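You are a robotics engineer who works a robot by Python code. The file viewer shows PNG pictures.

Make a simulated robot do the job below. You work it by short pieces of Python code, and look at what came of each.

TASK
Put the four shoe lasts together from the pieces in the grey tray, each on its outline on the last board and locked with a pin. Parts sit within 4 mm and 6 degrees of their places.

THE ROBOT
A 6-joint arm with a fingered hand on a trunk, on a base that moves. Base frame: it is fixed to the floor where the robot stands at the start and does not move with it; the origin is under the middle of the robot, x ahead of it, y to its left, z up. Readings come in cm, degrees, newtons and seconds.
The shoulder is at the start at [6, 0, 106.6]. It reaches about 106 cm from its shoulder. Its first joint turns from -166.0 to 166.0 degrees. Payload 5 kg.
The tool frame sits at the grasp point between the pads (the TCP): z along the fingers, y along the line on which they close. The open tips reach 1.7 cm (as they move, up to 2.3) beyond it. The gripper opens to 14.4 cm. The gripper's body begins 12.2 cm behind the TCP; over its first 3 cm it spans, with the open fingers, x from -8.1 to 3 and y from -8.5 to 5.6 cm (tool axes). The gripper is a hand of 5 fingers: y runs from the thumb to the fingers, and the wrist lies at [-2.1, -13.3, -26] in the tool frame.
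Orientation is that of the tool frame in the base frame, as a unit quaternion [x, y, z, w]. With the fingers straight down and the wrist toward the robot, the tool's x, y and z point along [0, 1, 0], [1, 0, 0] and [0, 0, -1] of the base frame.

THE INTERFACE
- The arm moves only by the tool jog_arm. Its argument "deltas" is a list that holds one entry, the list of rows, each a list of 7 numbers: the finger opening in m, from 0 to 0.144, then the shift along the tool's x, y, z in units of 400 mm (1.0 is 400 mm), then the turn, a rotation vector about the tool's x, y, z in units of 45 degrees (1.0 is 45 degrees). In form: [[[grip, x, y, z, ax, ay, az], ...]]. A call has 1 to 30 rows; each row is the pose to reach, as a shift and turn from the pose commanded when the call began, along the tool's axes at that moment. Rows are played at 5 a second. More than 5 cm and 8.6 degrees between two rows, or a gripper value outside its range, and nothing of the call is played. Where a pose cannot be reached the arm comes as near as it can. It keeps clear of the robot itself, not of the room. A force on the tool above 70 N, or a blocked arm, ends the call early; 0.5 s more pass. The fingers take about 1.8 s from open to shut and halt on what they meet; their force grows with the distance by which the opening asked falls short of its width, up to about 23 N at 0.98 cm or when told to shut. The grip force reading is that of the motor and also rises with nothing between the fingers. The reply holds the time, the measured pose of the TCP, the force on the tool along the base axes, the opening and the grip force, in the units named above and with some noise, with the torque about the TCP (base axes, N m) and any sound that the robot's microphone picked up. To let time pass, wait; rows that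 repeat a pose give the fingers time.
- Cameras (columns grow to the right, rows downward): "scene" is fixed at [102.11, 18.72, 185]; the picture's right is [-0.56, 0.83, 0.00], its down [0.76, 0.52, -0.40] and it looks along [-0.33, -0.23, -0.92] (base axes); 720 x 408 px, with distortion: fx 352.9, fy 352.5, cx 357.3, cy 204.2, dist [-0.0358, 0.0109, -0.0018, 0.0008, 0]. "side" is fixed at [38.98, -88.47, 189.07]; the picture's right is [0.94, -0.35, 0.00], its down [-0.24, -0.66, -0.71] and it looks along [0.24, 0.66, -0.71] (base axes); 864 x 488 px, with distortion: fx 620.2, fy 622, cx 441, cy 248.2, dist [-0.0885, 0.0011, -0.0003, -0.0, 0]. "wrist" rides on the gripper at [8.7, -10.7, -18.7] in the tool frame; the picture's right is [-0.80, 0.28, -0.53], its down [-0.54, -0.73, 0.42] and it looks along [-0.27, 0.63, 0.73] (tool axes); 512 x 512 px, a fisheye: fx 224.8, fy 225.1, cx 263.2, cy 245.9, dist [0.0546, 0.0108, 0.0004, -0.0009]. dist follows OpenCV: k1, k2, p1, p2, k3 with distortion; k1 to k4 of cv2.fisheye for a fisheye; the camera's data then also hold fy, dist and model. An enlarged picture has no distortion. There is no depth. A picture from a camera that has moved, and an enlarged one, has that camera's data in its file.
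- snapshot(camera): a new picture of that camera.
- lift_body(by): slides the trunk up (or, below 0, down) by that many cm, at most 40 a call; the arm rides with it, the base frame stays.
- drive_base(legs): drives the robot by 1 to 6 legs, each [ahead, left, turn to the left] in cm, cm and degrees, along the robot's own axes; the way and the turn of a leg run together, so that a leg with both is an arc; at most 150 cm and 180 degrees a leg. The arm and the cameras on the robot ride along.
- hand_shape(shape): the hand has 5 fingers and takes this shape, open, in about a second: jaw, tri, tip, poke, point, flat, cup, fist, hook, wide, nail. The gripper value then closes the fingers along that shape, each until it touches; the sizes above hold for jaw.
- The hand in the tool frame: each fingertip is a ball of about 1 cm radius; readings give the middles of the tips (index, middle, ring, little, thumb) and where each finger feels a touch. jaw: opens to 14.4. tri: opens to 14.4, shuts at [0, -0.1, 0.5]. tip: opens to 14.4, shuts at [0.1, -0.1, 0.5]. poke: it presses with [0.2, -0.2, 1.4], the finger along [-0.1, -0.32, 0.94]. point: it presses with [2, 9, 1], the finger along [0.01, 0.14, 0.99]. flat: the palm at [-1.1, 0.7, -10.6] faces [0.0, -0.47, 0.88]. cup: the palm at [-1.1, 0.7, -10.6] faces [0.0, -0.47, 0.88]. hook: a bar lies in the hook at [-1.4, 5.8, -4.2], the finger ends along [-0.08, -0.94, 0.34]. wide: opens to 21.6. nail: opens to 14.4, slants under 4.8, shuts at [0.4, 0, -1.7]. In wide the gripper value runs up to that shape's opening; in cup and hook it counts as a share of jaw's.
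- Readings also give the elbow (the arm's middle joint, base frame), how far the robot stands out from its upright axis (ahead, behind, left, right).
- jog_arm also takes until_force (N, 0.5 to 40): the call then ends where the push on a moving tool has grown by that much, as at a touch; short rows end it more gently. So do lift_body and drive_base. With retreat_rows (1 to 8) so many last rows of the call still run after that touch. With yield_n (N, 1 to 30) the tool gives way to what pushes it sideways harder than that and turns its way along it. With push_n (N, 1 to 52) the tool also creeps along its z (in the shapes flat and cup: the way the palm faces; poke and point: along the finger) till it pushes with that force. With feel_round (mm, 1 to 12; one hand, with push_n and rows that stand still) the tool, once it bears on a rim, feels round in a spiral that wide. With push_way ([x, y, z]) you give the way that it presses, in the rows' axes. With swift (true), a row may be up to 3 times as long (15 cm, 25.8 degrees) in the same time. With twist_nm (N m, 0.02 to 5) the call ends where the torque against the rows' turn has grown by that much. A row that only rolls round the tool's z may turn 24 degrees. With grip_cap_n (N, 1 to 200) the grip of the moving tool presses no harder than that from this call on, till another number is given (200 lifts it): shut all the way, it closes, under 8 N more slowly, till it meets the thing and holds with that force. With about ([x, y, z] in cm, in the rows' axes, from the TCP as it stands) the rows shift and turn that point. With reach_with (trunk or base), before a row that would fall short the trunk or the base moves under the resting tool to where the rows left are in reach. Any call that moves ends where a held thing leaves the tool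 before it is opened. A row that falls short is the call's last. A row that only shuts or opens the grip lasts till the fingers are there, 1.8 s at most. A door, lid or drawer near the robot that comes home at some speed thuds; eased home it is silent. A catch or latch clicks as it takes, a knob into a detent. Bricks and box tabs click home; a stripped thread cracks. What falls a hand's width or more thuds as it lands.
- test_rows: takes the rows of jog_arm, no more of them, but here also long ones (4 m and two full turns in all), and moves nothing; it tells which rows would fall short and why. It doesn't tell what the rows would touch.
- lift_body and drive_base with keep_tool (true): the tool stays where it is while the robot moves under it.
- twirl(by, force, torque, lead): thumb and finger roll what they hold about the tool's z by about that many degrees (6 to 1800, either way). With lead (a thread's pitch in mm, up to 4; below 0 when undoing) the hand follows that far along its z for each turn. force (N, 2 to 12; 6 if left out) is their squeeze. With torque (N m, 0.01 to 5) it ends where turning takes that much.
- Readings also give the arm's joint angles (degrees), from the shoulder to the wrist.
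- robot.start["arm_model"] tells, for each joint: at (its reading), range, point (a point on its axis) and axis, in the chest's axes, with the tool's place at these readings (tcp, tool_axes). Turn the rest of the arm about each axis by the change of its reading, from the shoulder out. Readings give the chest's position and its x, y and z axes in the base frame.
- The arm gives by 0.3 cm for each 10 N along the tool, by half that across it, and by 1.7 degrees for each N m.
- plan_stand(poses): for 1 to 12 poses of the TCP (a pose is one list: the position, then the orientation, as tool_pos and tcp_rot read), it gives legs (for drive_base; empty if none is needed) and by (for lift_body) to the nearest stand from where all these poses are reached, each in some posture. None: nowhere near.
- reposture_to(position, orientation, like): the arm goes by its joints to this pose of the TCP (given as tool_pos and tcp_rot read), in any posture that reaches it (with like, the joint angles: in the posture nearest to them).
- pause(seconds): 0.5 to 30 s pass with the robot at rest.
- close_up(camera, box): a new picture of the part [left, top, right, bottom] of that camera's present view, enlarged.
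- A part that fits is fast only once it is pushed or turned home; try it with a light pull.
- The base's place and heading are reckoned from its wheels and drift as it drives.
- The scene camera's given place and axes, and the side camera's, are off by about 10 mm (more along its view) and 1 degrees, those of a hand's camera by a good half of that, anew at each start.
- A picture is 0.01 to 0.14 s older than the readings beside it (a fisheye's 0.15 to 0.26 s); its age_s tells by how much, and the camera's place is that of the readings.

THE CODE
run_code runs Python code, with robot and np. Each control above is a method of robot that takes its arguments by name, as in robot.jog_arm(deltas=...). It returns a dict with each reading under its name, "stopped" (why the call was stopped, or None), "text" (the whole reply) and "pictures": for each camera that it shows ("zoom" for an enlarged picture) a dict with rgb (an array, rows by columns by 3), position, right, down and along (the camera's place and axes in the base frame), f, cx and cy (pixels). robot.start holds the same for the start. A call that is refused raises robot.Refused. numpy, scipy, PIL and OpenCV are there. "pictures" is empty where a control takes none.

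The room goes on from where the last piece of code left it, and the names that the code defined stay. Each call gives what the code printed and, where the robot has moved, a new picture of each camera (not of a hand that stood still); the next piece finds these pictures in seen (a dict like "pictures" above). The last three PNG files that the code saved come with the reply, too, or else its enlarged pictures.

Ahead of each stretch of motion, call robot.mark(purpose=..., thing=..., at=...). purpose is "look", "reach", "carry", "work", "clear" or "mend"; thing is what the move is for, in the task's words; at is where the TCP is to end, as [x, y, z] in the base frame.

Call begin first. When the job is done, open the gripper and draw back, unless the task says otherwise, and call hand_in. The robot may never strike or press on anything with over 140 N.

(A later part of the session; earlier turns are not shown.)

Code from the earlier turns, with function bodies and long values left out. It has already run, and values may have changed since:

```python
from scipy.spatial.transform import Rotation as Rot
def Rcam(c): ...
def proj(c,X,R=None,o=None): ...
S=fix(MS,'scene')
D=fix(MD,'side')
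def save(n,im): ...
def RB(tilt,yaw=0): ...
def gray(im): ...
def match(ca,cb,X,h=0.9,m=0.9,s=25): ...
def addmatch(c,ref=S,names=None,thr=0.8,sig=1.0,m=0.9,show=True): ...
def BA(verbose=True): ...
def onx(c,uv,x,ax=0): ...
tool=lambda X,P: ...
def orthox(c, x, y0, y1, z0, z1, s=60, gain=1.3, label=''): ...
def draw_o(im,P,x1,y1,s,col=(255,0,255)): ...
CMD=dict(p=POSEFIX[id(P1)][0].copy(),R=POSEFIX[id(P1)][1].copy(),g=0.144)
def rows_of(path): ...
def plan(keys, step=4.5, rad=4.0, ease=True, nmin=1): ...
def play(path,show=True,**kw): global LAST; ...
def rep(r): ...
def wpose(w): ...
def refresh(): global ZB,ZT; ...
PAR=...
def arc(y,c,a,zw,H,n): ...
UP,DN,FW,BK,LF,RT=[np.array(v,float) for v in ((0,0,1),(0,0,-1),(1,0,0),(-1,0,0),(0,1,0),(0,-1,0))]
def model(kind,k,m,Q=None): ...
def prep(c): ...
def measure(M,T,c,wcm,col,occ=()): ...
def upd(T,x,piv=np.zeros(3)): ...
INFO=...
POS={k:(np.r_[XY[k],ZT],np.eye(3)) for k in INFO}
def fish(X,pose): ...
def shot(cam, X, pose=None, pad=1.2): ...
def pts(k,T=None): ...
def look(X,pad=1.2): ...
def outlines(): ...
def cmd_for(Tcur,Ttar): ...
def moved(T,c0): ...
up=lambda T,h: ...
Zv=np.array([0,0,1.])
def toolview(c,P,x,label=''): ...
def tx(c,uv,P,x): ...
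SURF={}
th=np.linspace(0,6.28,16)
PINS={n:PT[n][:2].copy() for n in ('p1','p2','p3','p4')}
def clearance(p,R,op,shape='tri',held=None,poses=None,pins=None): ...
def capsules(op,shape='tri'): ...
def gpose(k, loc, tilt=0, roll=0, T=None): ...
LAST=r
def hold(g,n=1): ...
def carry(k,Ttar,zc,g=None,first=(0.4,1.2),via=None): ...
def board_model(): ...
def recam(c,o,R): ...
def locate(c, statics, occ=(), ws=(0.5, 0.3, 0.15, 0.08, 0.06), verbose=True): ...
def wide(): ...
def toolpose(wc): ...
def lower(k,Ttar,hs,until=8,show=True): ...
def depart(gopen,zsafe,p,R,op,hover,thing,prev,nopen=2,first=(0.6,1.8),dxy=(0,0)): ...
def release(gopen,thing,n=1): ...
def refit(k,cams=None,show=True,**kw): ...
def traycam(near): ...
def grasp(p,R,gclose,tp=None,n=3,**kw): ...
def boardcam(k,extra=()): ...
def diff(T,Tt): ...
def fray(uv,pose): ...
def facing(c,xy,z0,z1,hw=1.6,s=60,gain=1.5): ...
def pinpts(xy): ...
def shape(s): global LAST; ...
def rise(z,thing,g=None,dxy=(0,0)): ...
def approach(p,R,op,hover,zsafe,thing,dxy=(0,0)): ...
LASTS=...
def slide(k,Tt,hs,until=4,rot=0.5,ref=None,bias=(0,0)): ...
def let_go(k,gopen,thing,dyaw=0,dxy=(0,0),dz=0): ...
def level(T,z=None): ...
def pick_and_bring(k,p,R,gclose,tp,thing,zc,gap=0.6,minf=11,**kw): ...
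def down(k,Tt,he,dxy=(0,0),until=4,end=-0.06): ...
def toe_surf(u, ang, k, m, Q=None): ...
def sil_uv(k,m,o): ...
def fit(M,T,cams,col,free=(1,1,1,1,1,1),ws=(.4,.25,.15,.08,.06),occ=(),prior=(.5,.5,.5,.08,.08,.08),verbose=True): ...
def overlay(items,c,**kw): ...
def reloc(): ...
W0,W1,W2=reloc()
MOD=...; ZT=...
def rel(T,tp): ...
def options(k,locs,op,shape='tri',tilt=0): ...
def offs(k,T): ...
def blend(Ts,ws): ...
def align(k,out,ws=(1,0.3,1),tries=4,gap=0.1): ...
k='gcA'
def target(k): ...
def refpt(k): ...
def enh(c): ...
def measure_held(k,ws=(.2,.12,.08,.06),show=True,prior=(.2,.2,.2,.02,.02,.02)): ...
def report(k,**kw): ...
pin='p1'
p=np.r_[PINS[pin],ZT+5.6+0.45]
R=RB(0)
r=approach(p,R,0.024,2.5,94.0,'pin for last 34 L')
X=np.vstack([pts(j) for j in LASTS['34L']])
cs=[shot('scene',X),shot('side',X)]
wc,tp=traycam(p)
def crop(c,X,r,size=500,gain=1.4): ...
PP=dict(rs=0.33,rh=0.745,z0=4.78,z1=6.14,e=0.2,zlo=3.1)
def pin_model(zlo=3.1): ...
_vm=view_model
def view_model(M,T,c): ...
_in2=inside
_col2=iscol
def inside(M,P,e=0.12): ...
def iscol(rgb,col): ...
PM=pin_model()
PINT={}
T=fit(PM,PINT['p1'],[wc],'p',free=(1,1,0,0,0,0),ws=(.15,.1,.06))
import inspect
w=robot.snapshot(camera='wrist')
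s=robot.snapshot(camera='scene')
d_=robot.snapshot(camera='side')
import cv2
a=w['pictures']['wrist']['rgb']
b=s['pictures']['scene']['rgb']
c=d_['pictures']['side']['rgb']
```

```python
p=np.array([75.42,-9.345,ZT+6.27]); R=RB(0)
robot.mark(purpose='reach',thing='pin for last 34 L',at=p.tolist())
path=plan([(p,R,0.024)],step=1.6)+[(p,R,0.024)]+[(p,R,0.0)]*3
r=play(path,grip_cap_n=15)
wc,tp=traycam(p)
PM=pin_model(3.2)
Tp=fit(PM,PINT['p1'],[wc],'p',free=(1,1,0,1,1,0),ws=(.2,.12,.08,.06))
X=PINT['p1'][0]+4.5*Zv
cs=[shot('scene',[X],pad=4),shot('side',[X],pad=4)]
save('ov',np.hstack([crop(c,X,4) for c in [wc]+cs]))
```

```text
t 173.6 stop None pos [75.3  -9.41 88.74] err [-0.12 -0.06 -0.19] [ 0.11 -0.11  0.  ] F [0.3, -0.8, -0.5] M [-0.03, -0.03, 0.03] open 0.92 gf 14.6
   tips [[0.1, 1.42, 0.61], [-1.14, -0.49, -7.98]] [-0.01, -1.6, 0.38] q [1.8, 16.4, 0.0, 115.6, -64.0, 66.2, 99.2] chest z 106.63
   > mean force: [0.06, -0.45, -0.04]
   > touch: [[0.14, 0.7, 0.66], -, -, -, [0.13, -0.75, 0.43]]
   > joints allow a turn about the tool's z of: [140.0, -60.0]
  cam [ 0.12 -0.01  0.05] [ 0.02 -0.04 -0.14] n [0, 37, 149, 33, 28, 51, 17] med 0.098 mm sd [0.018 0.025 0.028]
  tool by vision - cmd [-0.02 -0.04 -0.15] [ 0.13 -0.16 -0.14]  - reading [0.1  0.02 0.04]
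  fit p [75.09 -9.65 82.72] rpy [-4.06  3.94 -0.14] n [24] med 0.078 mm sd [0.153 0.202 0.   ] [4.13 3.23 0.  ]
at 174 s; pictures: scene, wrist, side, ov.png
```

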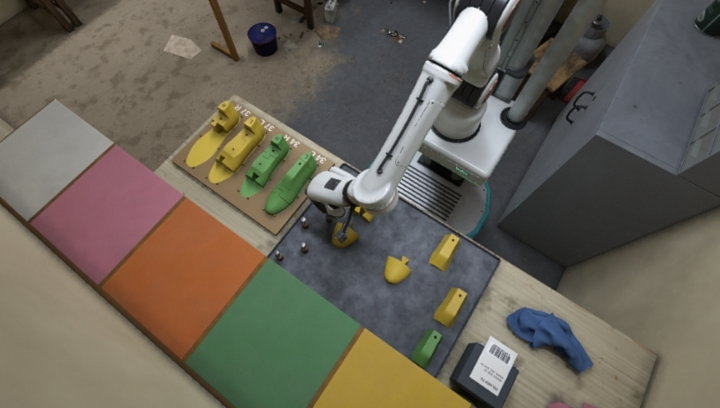

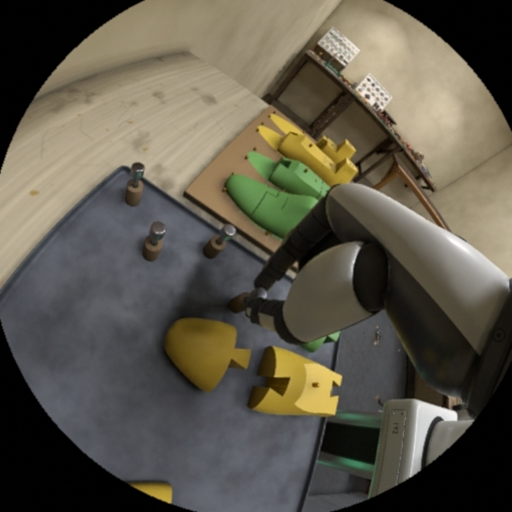

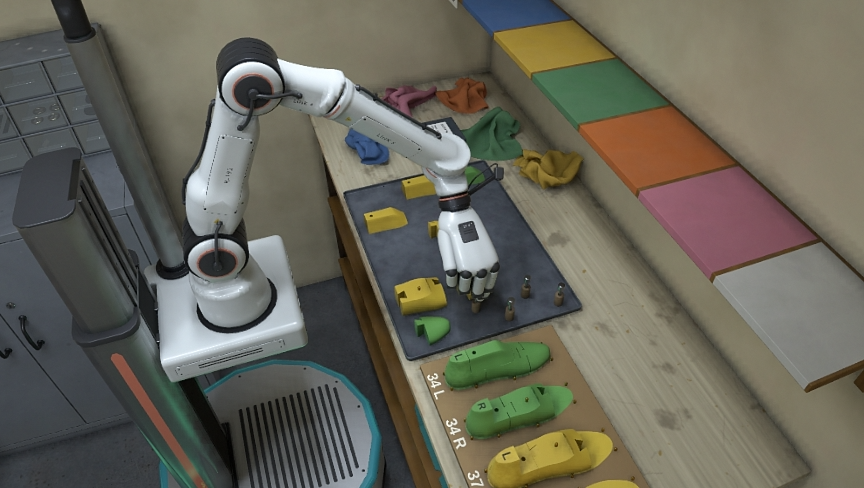

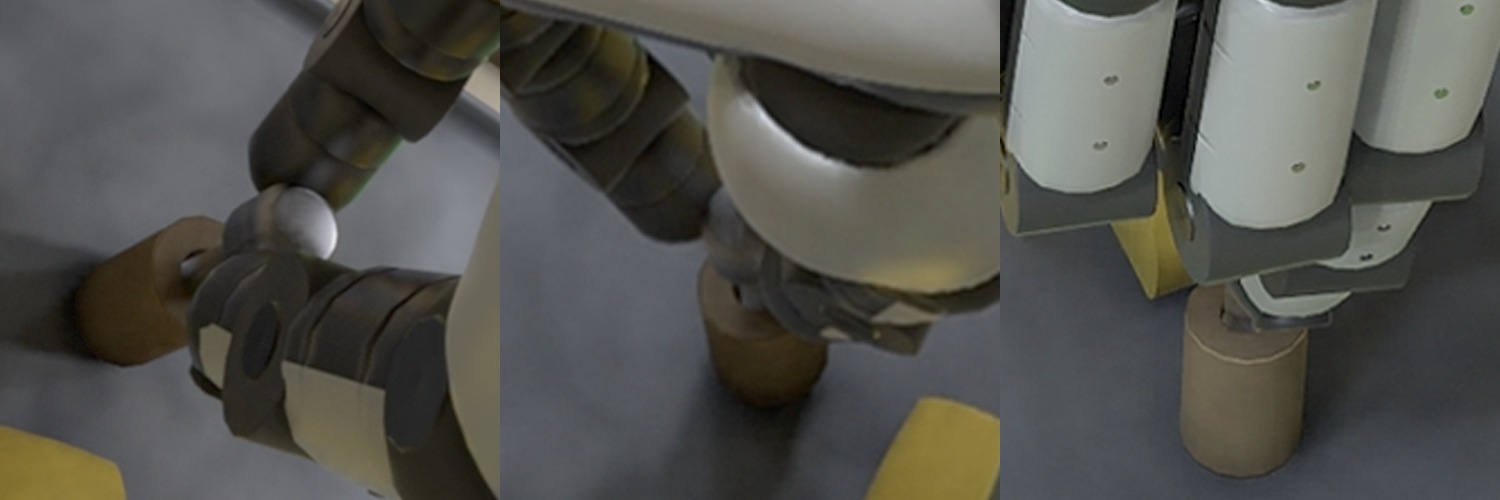

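```python
MOD['pin']=pin_model(0.3); 
PIN=(PINT['p1'][0].copy(),np.eye(3)); RELP=rel(PIN,tp); print(RELP)
def hole(c):
    T=POS[c]; return T[0]+T[1]@np.array([0,0,PAR['ch']*INFO[c][1]])
H=hole('gcA'); print(H)
def carry_pin(Ttar,zc,via=None):
    global PIN
    g=CMD['g']; c0=(CMD['p'].copy(),CMD['R'].copy()); p,R=cmd_for(PIN,Ttar); zt=CMD['p'][2]+zc-PIN[0][2]
    path=[(c0[0]+h*Zv,c0[1],g) for h in (0.4,1.1,2.0,3.1,4.4)]
    sv=dict(CMD); CMD.update(p=path[-1][0])
    keys=[(np.r_[c0[0][:2],zt],c0[1],g)]+[(np.r_[v,zt],R,g) for v in (via or [])]+[(np.r_[p[:2],max(zt,p[2]+.5)],R,g),(p,R,g)]
    path+=plan(keys,step=4.9,rad=3.0); CMD.update(sv); print(len(path))
    r=play(path); PIN=moved(PIN,c0); print('expected',PIN[0].round(2)); return r
Ttar=(H+0.8*Zv,np.eye(3))
robot.mark(purpose='carry',thing='pin for last 34 L',at=cmd_for(PIN,(H-4.75*Zv,np.eye(3)))[0].tolist())
r=carry_pin(Ttar,92.3)
del PINS['p1']
wc,tp=boardcam(None)
PIN=(tp[0]+tp[1]@RELP[0],tp[1]@RELP[1]); print(PIN[0])
X=H+2.5*Zv; cs=[shot('scene',[X],pad=4.5),shot('side',[X],pad=4.5)]
save('ov',np.hstack([crop(c,X,4.5,size=600) for c in [wc]+cs]))
```

```text
(array([ 0.0148453 , -0.02858734,  6.07331248]), array([[ 0.99999337, -0.0024163 ,  0.00272532],
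       [-0.00240995, -0.99999438, -0.00233118],
       [ 0.00273093,  0.0023246 , -0.99999357]]))
[ 68.2252346  -25.05047426  90.79095296]
12
t 176.5 stop None pos [ 67.89 -25.19  97.71] err [-0.32 -0.14 -0.1 ] [ 0.34 -0.11  0.  ] F [-0.7, 1.2, 0.0] M [0.02, 0.01, -0.01] open 0.92 gf 15.6
   tips [[0.1, 1.42, 0.61], [-1.25, -0.21, -8.34]] [-0.01, -1.6, 0.38] q [23.7, 3.5, 0.0, 117.6, -60.2, 60.2, 76.1] chest z 106.63
   > touch: [[0.14, 0.68, 0.59], -, -, -, [0.16, -0.84, 0.39]]
   > joints allow a turn about the tool's z of: [170.0, -40.0]
expected [ 68.23 -25.05  91.59]
  cam [0.25 0.02 0.13] [ 0.27 -0.12 -0.09] n [318, 25, 81, 84, 101, 52, 116, 99, 36, 79] med 0.106 mm sd [0.012 0.006 0.01 ]
  tool by vision - cmd [-0.04 -0.02 -0.04] [ 0.61 -0.24 -0.09]  - reading [0.28 0.12 0.06]
[ 68.2071997  -24.9726534   91.70116884]
at 177 s; pictures: scene, wrist, side, ov.png
```

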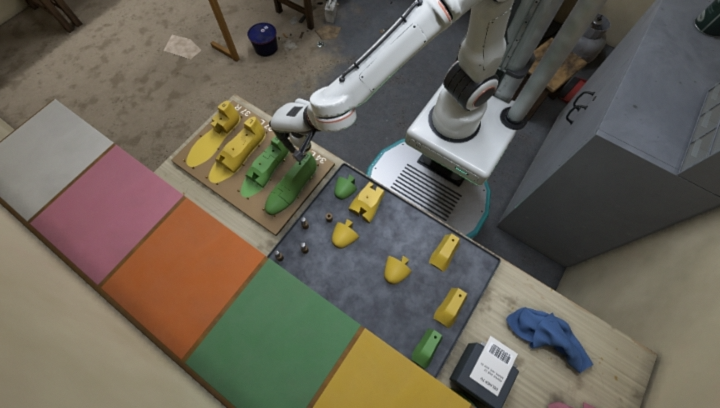

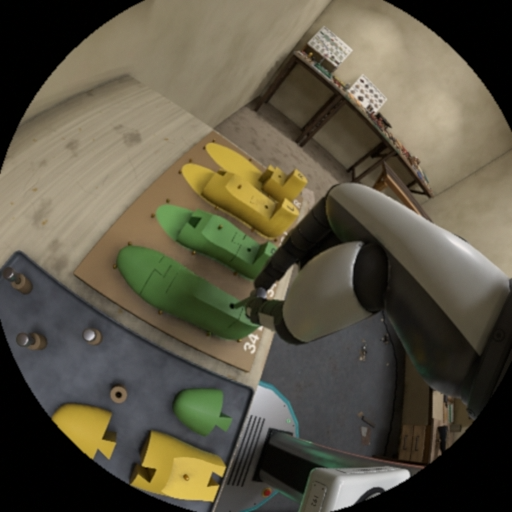

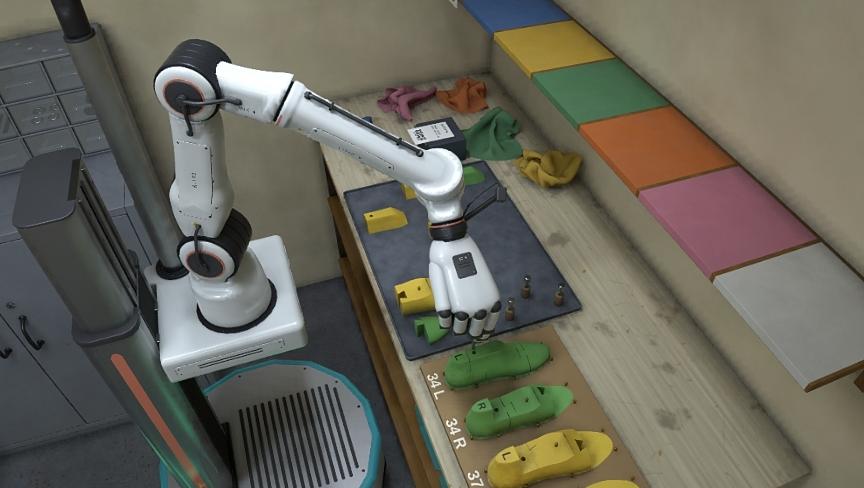

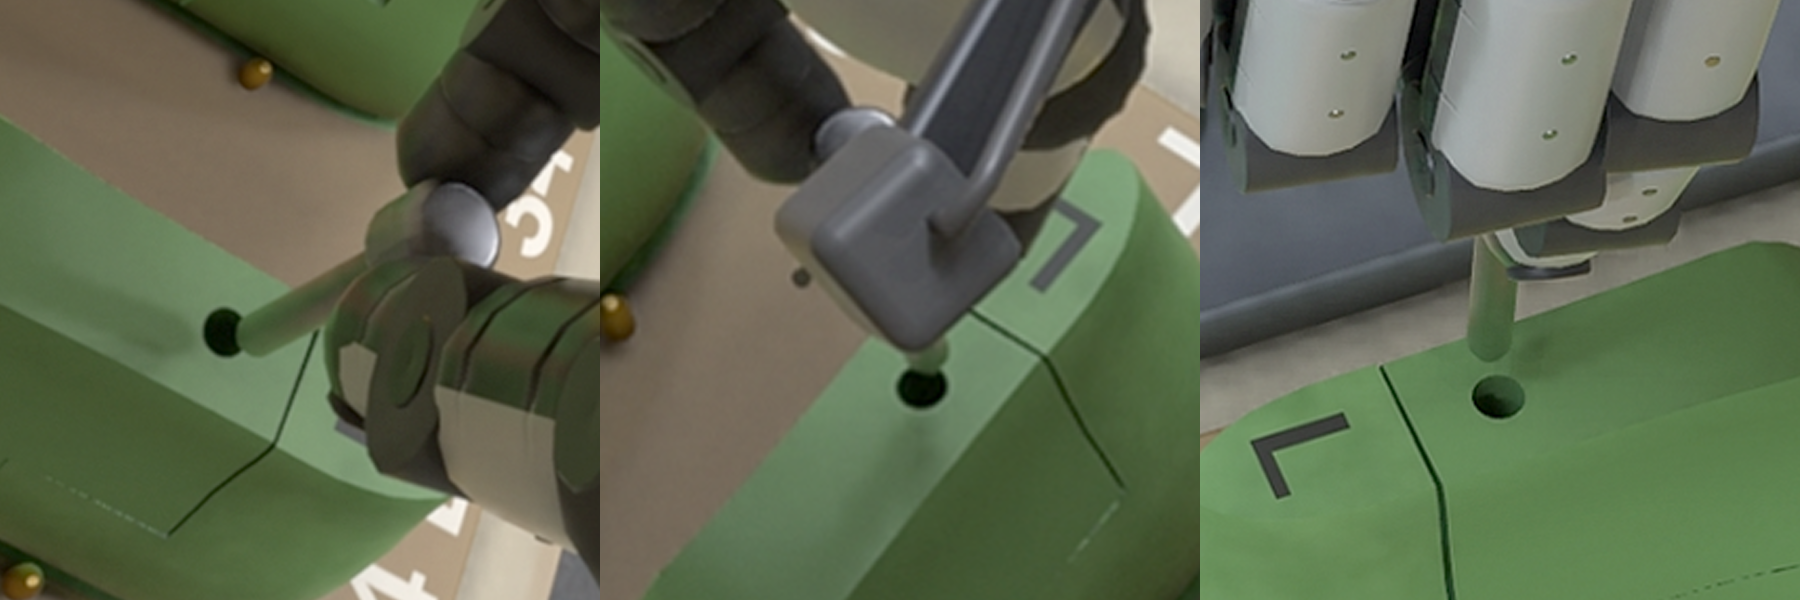

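```python
PM=pin_model(0.4)
Tf=fit(PM,PIN,[wc,cs[1]],'p',free=(1,1,0,1,1,0),ws=(.25,.15,.1,.06),prior=(.3,.3,.3,.05,.05,.05))
X=H+1.5*Zv
def mark_(c,Xs,X,r,size=600,gain=1.2):
    im=crop(c,X,r,size=size,gain=gain).astype(float); lo,hi=np.percentile(im,[1,99]); im=np.clip((im-lo)/(hi-lo)*255,0,255).astype(np.uint8).copy()
    uv0=proj(c,X)[0]; sc=c['f']/((X-c['position'])@c['along']); s=size/(2*r*sc)
    for P,col in Xs:
        for q in (proj(c,P)-uv0)*s+size/2: cv2.circle(im,(int(round(q[0]*8)),int(round(q[1]*8))),10,col,-1,cv2.LINE_AA,3)
    return im
def ring(C,r,n=16,R=np.eye(3)): t=np.linspace(0,2*np.pi,n,endpoint=False); return C+np.c_[r*np.cos(t),r*np.sin(t),0*t]@R.T
def pinov(T,H,cams,r=2.2):
    out=[]
    for c in cams:
        M=view_model(PM,T,c); out.append(mark_(c,[(ring(H,.39),(255,255,0)),(T[0]+M['P']@T[1].T,(255,0,0)),(ring(T[0],.33,12,T[1]),(0,255,255))],H+1.3*Zv,r))
    return np.hstack(out)
save('ov',np.vstack([pinov(Tf,H,[wc]+cs),np.hstack([mark_(c,[],H+1.3*Zv,2.2) for c in [wc]+cs])]))
print(Tf[0]-H, Tf[0]+4.75*Tf[1][:,2]-H)
```

```text
fit p [ 68.17 -24.83  91.7 ] rpy [0.83 0.77 0.05] n [55, 37] med 0.131 mm sd [0.019 0.026 0.   ] [0.6  0.44 0.  ]
[-0.05679204  0.22243077  0.91069345] [0.00686375 0.15357933 5.65976783]
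at 177 s; pictures: ov.png
```

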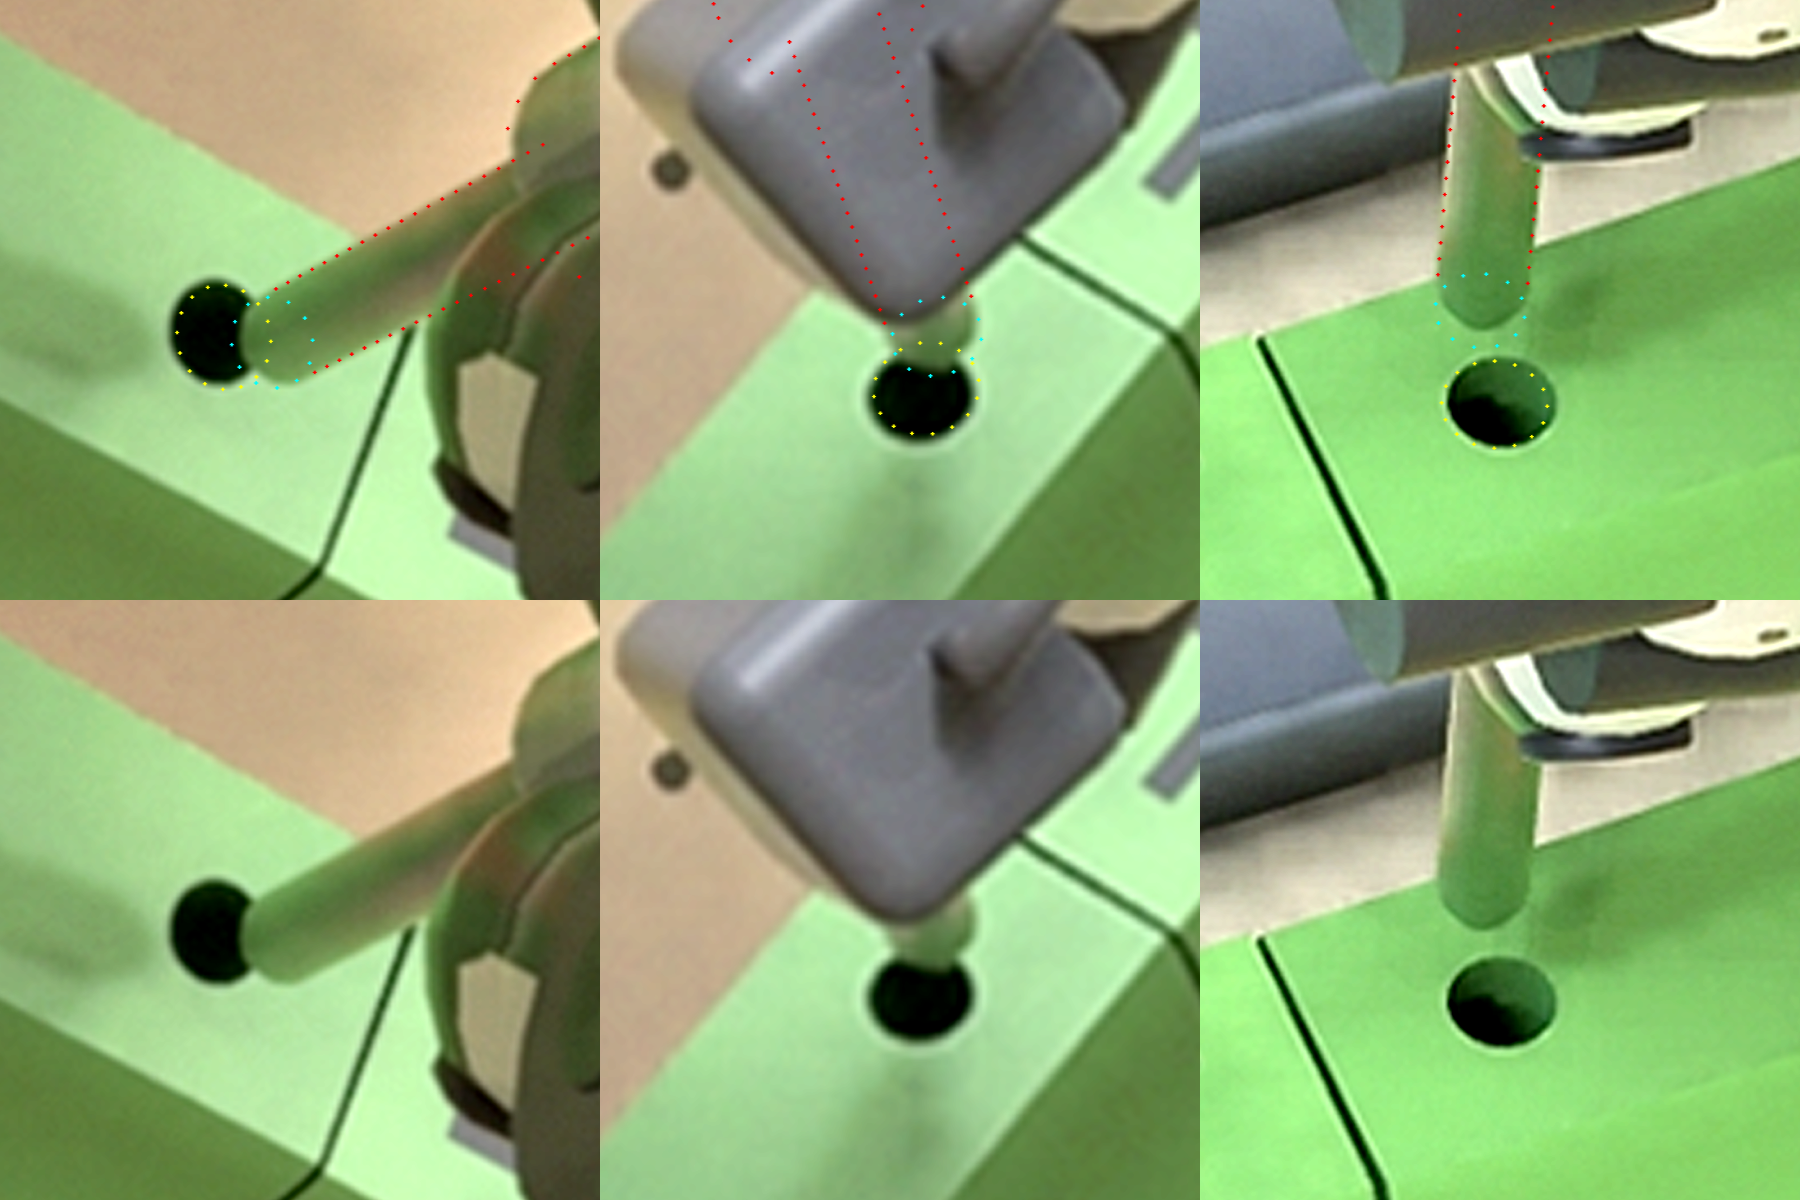

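```python
def ring_model(r=.39,n=28):
    t=np.linspace(0,2*np.pi,n,endpoint=False); P=np.c_[r*np.cos(t),r*np.sin(t),0*t]; T=np.c_[-np.sin(t),np.cos(t),0*t]
    return dict(P=P,T=T,N1=np.tile(UP,(n,1)),N2=np.tile(UP,(n,1)),name=np.array(['head']*n),kind='p',k=1,m=1,sil=1,n0=n)
RM=ring_model()
try:
    Th=fit(RM,(H,np.eye(3)),[wc]+cs,'p',free=(1,1,1,0,0,0),ws=(.15,.1,.06),prior=(.2,.2,.1,.05,.05,.05))
    print(Th[0]-H)
except Exception as e: print(e)
save('ov',pinov(Tf,Th[0],[wc]+cs))
```

```text
  fit p [ 68.29 -25.05  90.79] rpy [0. 0. 0.] n [24, 28, 28] med 0.058 mm sd [0.005 0.005 0.008] [0. 0. 0.]
[ 0.065821   -0.00081187 -0.00134337]
at 177 s; pictures: ov.png
```

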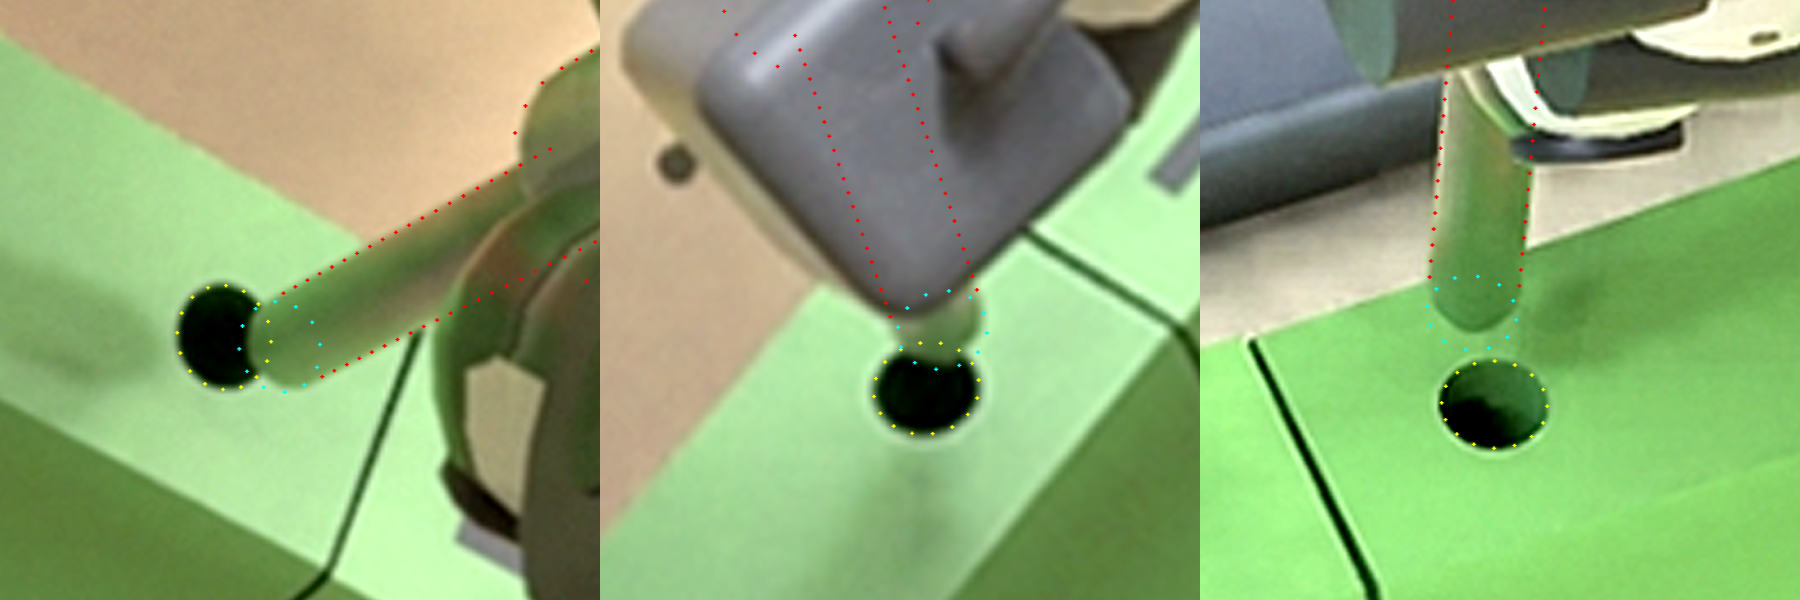

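```python
H=Th[0].copy(); PIN=Tf; RELP=rel(PIN,tp)
def pin_to(H,hs,rot=1.0,**kw):
    global PIN
    c0=(CMD['p'].copy(),CMD['R'].copy()); a=PIN[1][:,2]; v=np.cross(a,Zv); Rn=Rot.from_rotvec(rot*v).as_matrix()@PIN[1]
    r=play([(*cmd_for(PIN,(H+h*Zv,Rn)),CMD['g']) for h in hs],**kw); PIN=moved(PIN,c0); return r
def pin_see(H,side=True,zlo=0.4,show=True):
    global PIN,RELP,PM
    wc,tp=boardcam(None); P0=(tp[0]+tp[1]@RELP[0],tp[1]@RELP[1]); X=H+2.0*Zv
    cs=[shot('scene',[X],pad=3.5)]+([shot('side',[X],pad=3.5)] if side else [])
    PM=pin_model(zlo)
    T=fit(PM,P0,[wc]+cs[1:],'p',free=(1,1,0,1,1,0),ws=(.2,.12,.08,.06),prior=(.15,.15,.15,.02,.02,.02))
    print('rigid',(P0[0]-H).round(2),'fit tip',(T[0]-H).round(2),'top',(T[0]+4.75*T[1][:,2]-H).round(2))
    if show: save('ov',np.vstack([pinov(T,H,[wc]+cs),np.hstack([mark_(c,[],H+1.3*Zv,2.2) for c in [wc]+cs])]))
    return T,P0,wc,tp,cs
Hc=H+[-0.015,0,0]
r=pin_to(Hc,[0.6,0.3,0.2,0.2],rot=0.8)
T,P0,wc,tp,cs=pin_see(H)
```

```text
t 177.5 stop None pos [ 68.02 -25.08  96.97] err [-0.23  0.12 -0.13] [ 0.09 -0.07 -0.11] F [0.7, -0.7, -0.1] M [-0.03, -0.02, -0.02] open 0.92 gf 14.3
   tips [[0.1, 1.42, 0.61], [-1.25, -0.21, -8.34]] [-0.01, -1.6, 0.38] q [23.3, 3.8, 0.0, 118.7, -61.8, 58.7, 79.2] chest z 106.63
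   > touch: [[0.12, 0.73, 0.61], -, -, -, [0.17, -0.85, 0.4]]
   > joints allow a turn about the tool's z of: [170.0, -40.0]
  cam [ 0.2  -0.19  0.02] [-0.01 -0.07 -0.04] n [316, 21, 79, 83, 100, 51, 116, 97, 36, 77] med 0.107 mm sd [0.012 0.006 0.01 ]
  tool by vision - cmd [-0.01 -0.07 -0.12] [ 0.09 -0.14 -0.15]  - reading [ 0.22 -0.19  0.01]
  fit p [ 68.3  -25.14  90.9 ] rpy [-0.16  0.28 -0.02] n [55, 33] med 0.079 mm sd [0.014 0.02  0.   ] [0.45 0.32 0.  ]
rigid [ 0.   -0.11  0.11] fit tip [ 0.01 -0.09  0.11] top [ 0.03 -0.08  4.86]
at 178 s; pictures: scene, wrist, side, ov.png
```

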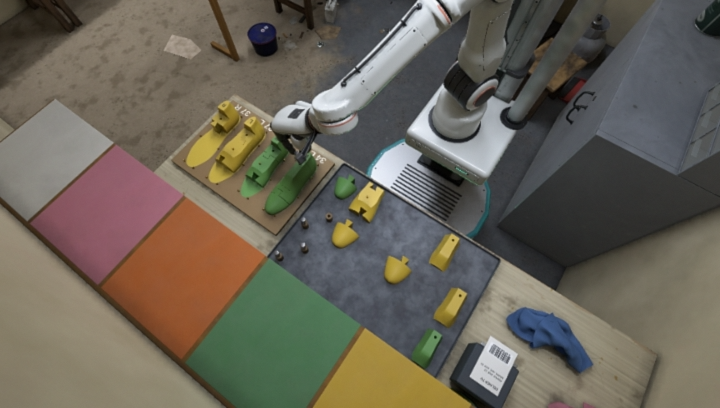

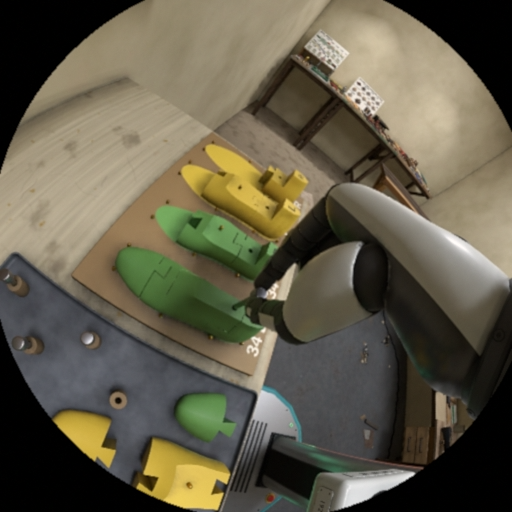

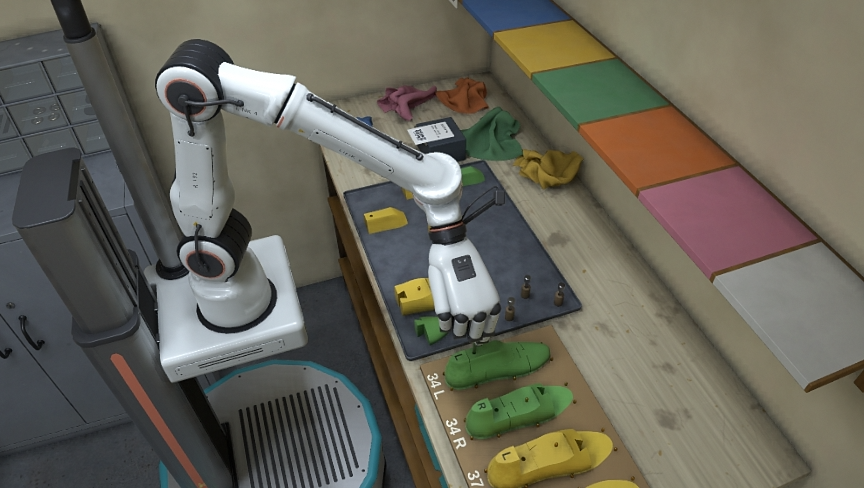

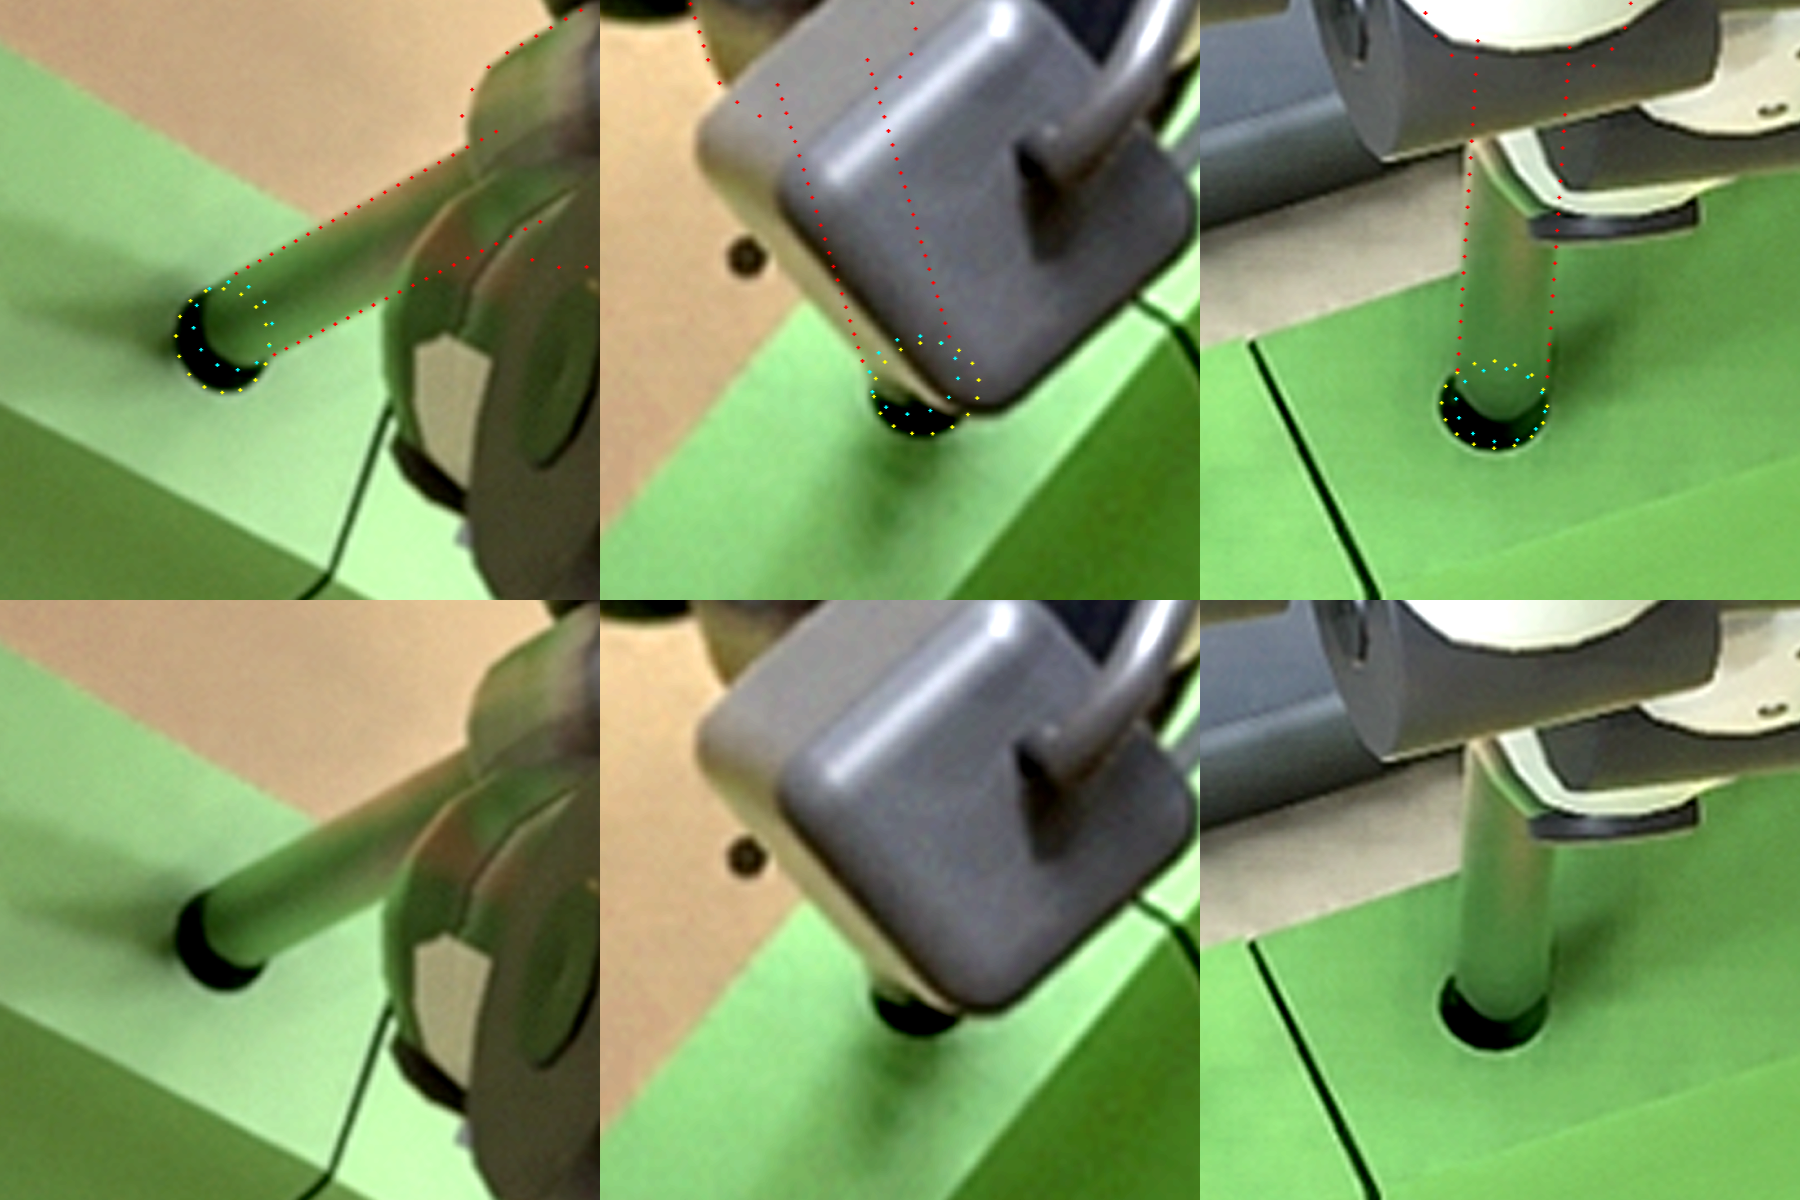

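```python
PIN=T; RELP=rel(PIN,tp)
robot.mark(purpose='work',thing='pin for last 34 L',at=cmd_for(PIN,(H-4.78*Zv,PIN[1]))[0].tolist())
Hc=H+[-0.015,-0.025,0]
r=pin_to(Hc,[0.05,-0.15,-0.45]+list(np.arange(-0.9,-4.3,-0.48))+[-4.5,-4.7,-4.85,-4.85],rot=0,until_force=4)
print((PIN[0]-H).round(2))
wc,tp=boardcam(None); P0=(tp[0]+tp[1]@RELP[0],tp[1]@RELP[1]); print('rigid',(P0[0]-H).round(2))
X=H+1.0*Zv; cs=[shot('scene',[X],pad=3.5),shot('side',[X],pad=3.5)]
save('ov',np.hstack([mark_(c,[(ring(H,.39),(255,255,0))],X,3.2) for c in [wc]+cs]))
```

```text
t 180.7 stop None pos [ 68.11 -25.22  92.03] err [-0.12 -0.09 -0.11] [ 0.09 -0.07 -0.11] F [-1.2, -0.4, 1.8] M [-0.03, 0.0, -0.04] open 0.93 gf 15.0
   tips [[0.1, 1.42, 0.61], [-1.25, -0.21, -8.34]] [-0.01, -1.6, 0.38] q [23.2, 8.1, 0.0, 121.5, -65.1, 53.2, 88.2] chest z 106.63
   > touch: [[-0.01, 0.68, 0.7], -, -, -, [0.02, -0.82, 0.48]]
   > joints allow a turn about the tool's z of: [160.0, -40.0]
[-0.02 -0.03 -4.85]
  cam [0.13 0.1  0.  ] [-0.04 -0.08 -0.05] n [260, 14, 71, 84, 98, 47, 112, 94, 35, 40] med 0.105 mm sd [0.01  0.006 0.01 ]
  tool by vision - cmd [ 0.03  0.   -0.11] [ 0.05 -0.15 -0.16]  - reading [ 0.15  0.09 -0.  ]
rigid [ 0.03  0.04 -4.84]
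at 181 s; pictures: scene, wrist, side, ov.png
```

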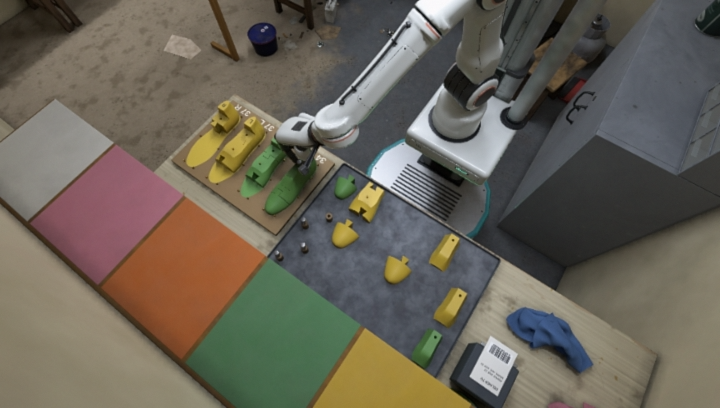

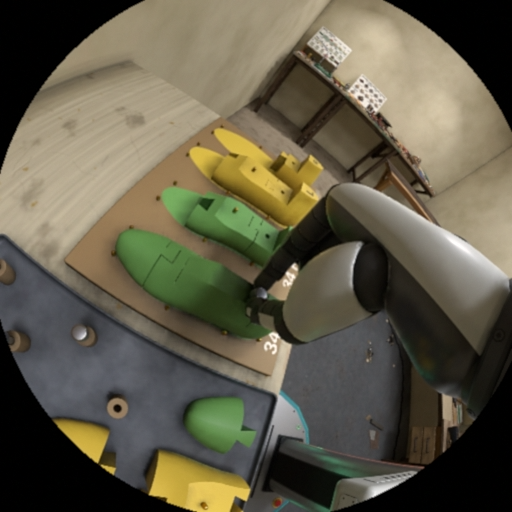

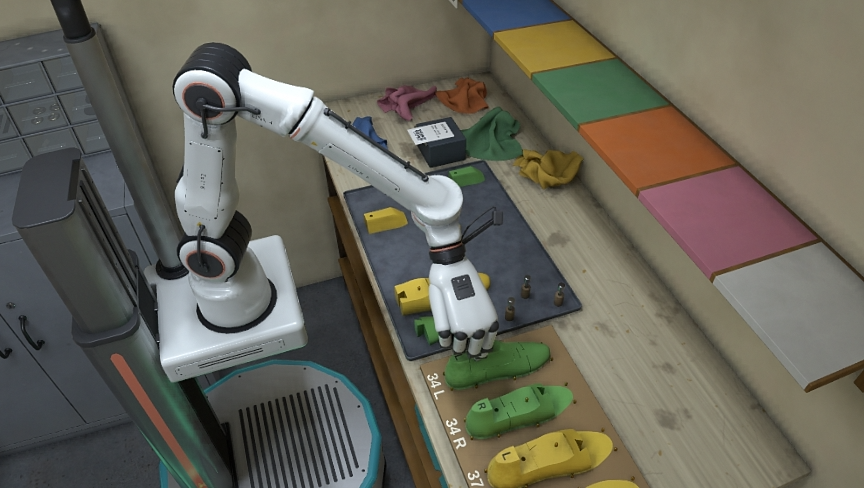

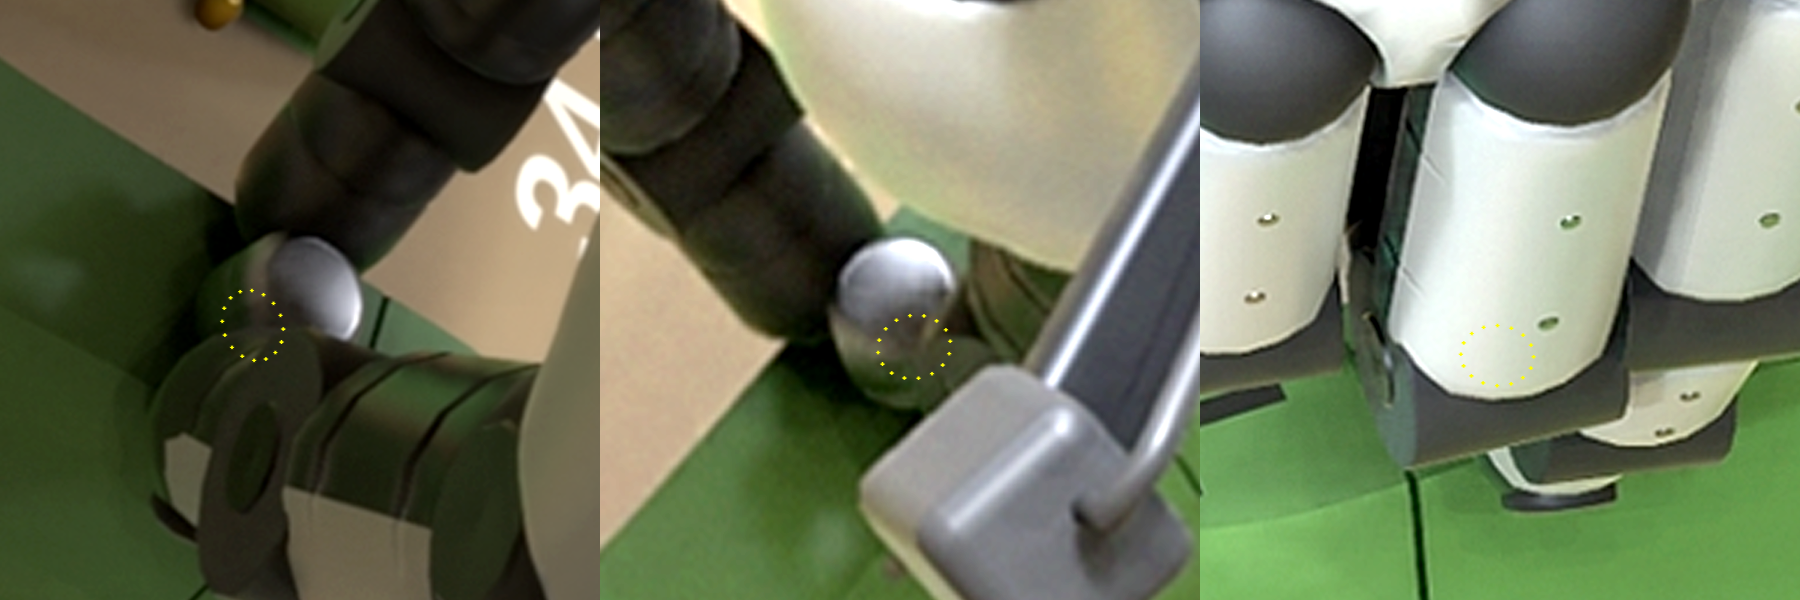

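```python
print({k:v.shape for k,v in list(SURF.items())[:16:3]}); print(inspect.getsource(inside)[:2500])
print(POS['ytA'][0],Rot.from_matrix(POS['ytA'][1]).as_euler('xyz',degrees=True))
def contacts(k,p,R,shape='tri',T=None):
    T=T or POS[k]; M=MOD[k]; out=[]
    rng=np.random.default_rng(0); n=4000; i=np.arange(n)+.5; ph=np.arccos(1-2*i/n); t_=np.pi*(1+5**.5)*i; U=np.c_[np.cos(t_)*np.sin(ph),np.sin(t_)*np.sin(ph),np.cos(ph)]
    tips=[('index',1.3,.45,1,.8),('middle',-1.28,.5,1,.8),('thumb',0,.35,-1,.85)] if shape=='tri' else [('index',.05,.62,1,.75),('thumb',0,.45,-1,.85)]
    for nm,x,z,s,r in tips:
        for t in np.arange(6.5,0,-.02):
            c=T[1].T@(p+R@[x,s*t,z]-T[0]); ins=inside(M,(c+r*U)[None],e=0.0)[0]
            if ins.sum()>=6:
                nrm=-U[ins].mean(0); nrm/=np.linalg.norm(nrm); out.append((nm,t,c-r*nrm,nrm)); break
    th_=[o for o in out if o[0]=='thumb'][0]
    for nm,t,c,nr in out:
        o=np.mean([q[2] for q in out if q[0]!='thumb'],0) if nm=='thumb' else th_[2]; d=(c-o)/np.linalg.norm(c-o)
        print('   ',nm,'t %.2f'%t,'at',c.round(2),'normal',nr.round(2),'angle to opposite %.0f'%np.degrees(np.arccos(nr@d)))
print('green toe (worked)'); contacts('gtB',*gpose('gtB',(1.8,-.52,1.25),0,-.9))
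print('green cap (worked)'); contacts('gcA',*gpose('gcA',(3.0,0,2.35),0,3))
for x in (1.8,2.1,2.4):
    print('tip',x); contacts('ytA',*gpose('ytA',(x,-.52,1.3),0,-1.5),shape='tip')
```

```text
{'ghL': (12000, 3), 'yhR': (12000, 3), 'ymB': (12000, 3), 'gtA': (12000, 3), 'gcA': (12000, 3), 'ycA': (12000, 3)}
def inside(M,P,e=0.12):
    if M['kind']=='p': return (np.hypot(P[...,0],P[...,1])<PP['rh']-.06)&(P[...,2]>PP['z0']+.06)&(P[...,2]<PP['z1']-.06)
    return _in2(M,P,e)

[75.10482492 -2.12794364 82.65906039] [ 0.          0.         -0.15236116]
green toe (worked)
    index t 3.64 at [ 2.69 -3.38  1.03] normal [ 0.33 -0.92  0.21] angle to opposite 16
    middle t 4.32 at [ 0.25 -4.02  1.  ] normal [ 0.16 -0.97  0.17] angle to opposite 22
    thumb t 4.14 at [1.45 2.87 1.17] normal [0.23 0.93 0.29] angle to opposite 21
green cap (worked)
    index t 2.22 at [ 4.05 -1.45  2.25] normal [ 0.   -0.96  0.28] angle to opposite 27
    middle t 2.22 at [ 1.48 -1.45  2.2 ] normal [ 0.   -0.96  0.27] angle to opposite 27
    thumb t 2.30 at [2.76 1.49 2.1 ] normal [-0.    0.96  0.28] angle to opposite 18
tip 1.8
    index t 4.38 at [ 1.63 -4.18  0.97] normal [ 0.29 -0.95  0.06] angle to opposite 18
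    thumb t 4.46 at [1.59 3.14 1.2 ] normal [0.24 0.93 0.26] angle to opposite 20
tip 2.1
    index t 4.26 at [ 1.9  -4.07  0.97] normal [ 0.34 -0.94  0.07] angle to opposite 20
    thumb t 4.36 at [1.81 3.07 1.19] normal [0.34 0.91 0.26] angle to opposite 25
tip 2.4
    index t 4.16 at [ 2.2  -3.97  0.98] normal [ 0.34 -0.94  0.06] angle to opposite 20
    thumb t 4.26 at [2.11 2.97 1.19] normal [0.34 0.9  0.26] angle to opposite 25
at 181 s; pictures: none, as the robot has not moved
```

```python
_pinpts=pinpts
SLEEVES={'s1':np.array(PINT['p1'][0][:2])}
def sleevepts(xy): return np.array([[xy[0]+np.cos(t),xy[1]+np.sin(t),ZT+z] for z in np.arange(0,3.01,.15) for t in th])
def sleeve_clear(p,R,op,shape):
    out={}
    for n,xy in SLEEVES.items():
        Q=(sleevepts(xy)-p)@R; best=(9,'')
        for a,b,r,nm in capsules(op,shape):
            if shape=='tip' and nm=='index': a=a-[.15,0,-.15]; b=b-[.15,0,-.15]
            t=np.clip((Q-a)@(b-a)/((b-a)@(b-a)),0,1); d=np.linalg.norm(Q-a-t[:,None]*(b-a),axis=1).min()-r
            if d<best[0]: best=(round(float(d),2),nm)
        out[n]=best
    return out
k='ytA'; Tt,he=target(k); print(Tt[0],he)
for tl,x in ((-12,1.95),(-15,1.9),(-20,1.8),(-15,2.1)):
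    g=gpose(k,(x,-.52,1.45),tl,-1.5); gb=gpose(k,(x,-.52,1.45),tl,-1.5,T=Tt)
    print(tl,x,g[0].round(2),sleeve_clear(*g,7.5,'tip'),clearance(*g,7.5,'tip',k),'board',clearance(*gb,7.3,'tip',k,poses={**POS,k:Tt}))
    print('   wrist',(gb[0]+gb[1]@[-2.1,-13.3,-26]).round(1),'cam',(gb[0]+gb[1]@[8.7,-10.7,-18.7]).round(1))
```

```text
[ 80.47978943 -47.03456914  83.58272427] 4.425476978514027
-12 1.95 [77.15 -2.66 84.55] {'s1': (0.16, 'index')} {} board {}
   wrist [ 85.9 -34.9 111.7] cam [ 94.9 -37.3 102.2]
-15 1.9 [77.12 -2.66 84.54] {'s1': (0.19, 'index')} {} board {}
   wrist [ 87.2 -34.9 111.5] cam [ 95.7 -37.3 101.6]
-20 1.8 [77.06 -2.66 84.53] {'s1': (0.22, 'index')} {} board {}
   wrist [ 89.3 -34.9 110.9] cam [ 97.  -37.2 100.3]
-15 2.1 [77.32 -2.67 84.54] {'s1': (0.38, 'index')} {} board {}
   wrist [ 87.4 -34.9 111.5] cam [ 95.9 -37.3 101.6]
at 181 s; pictures: none, as the robot has not moved
```

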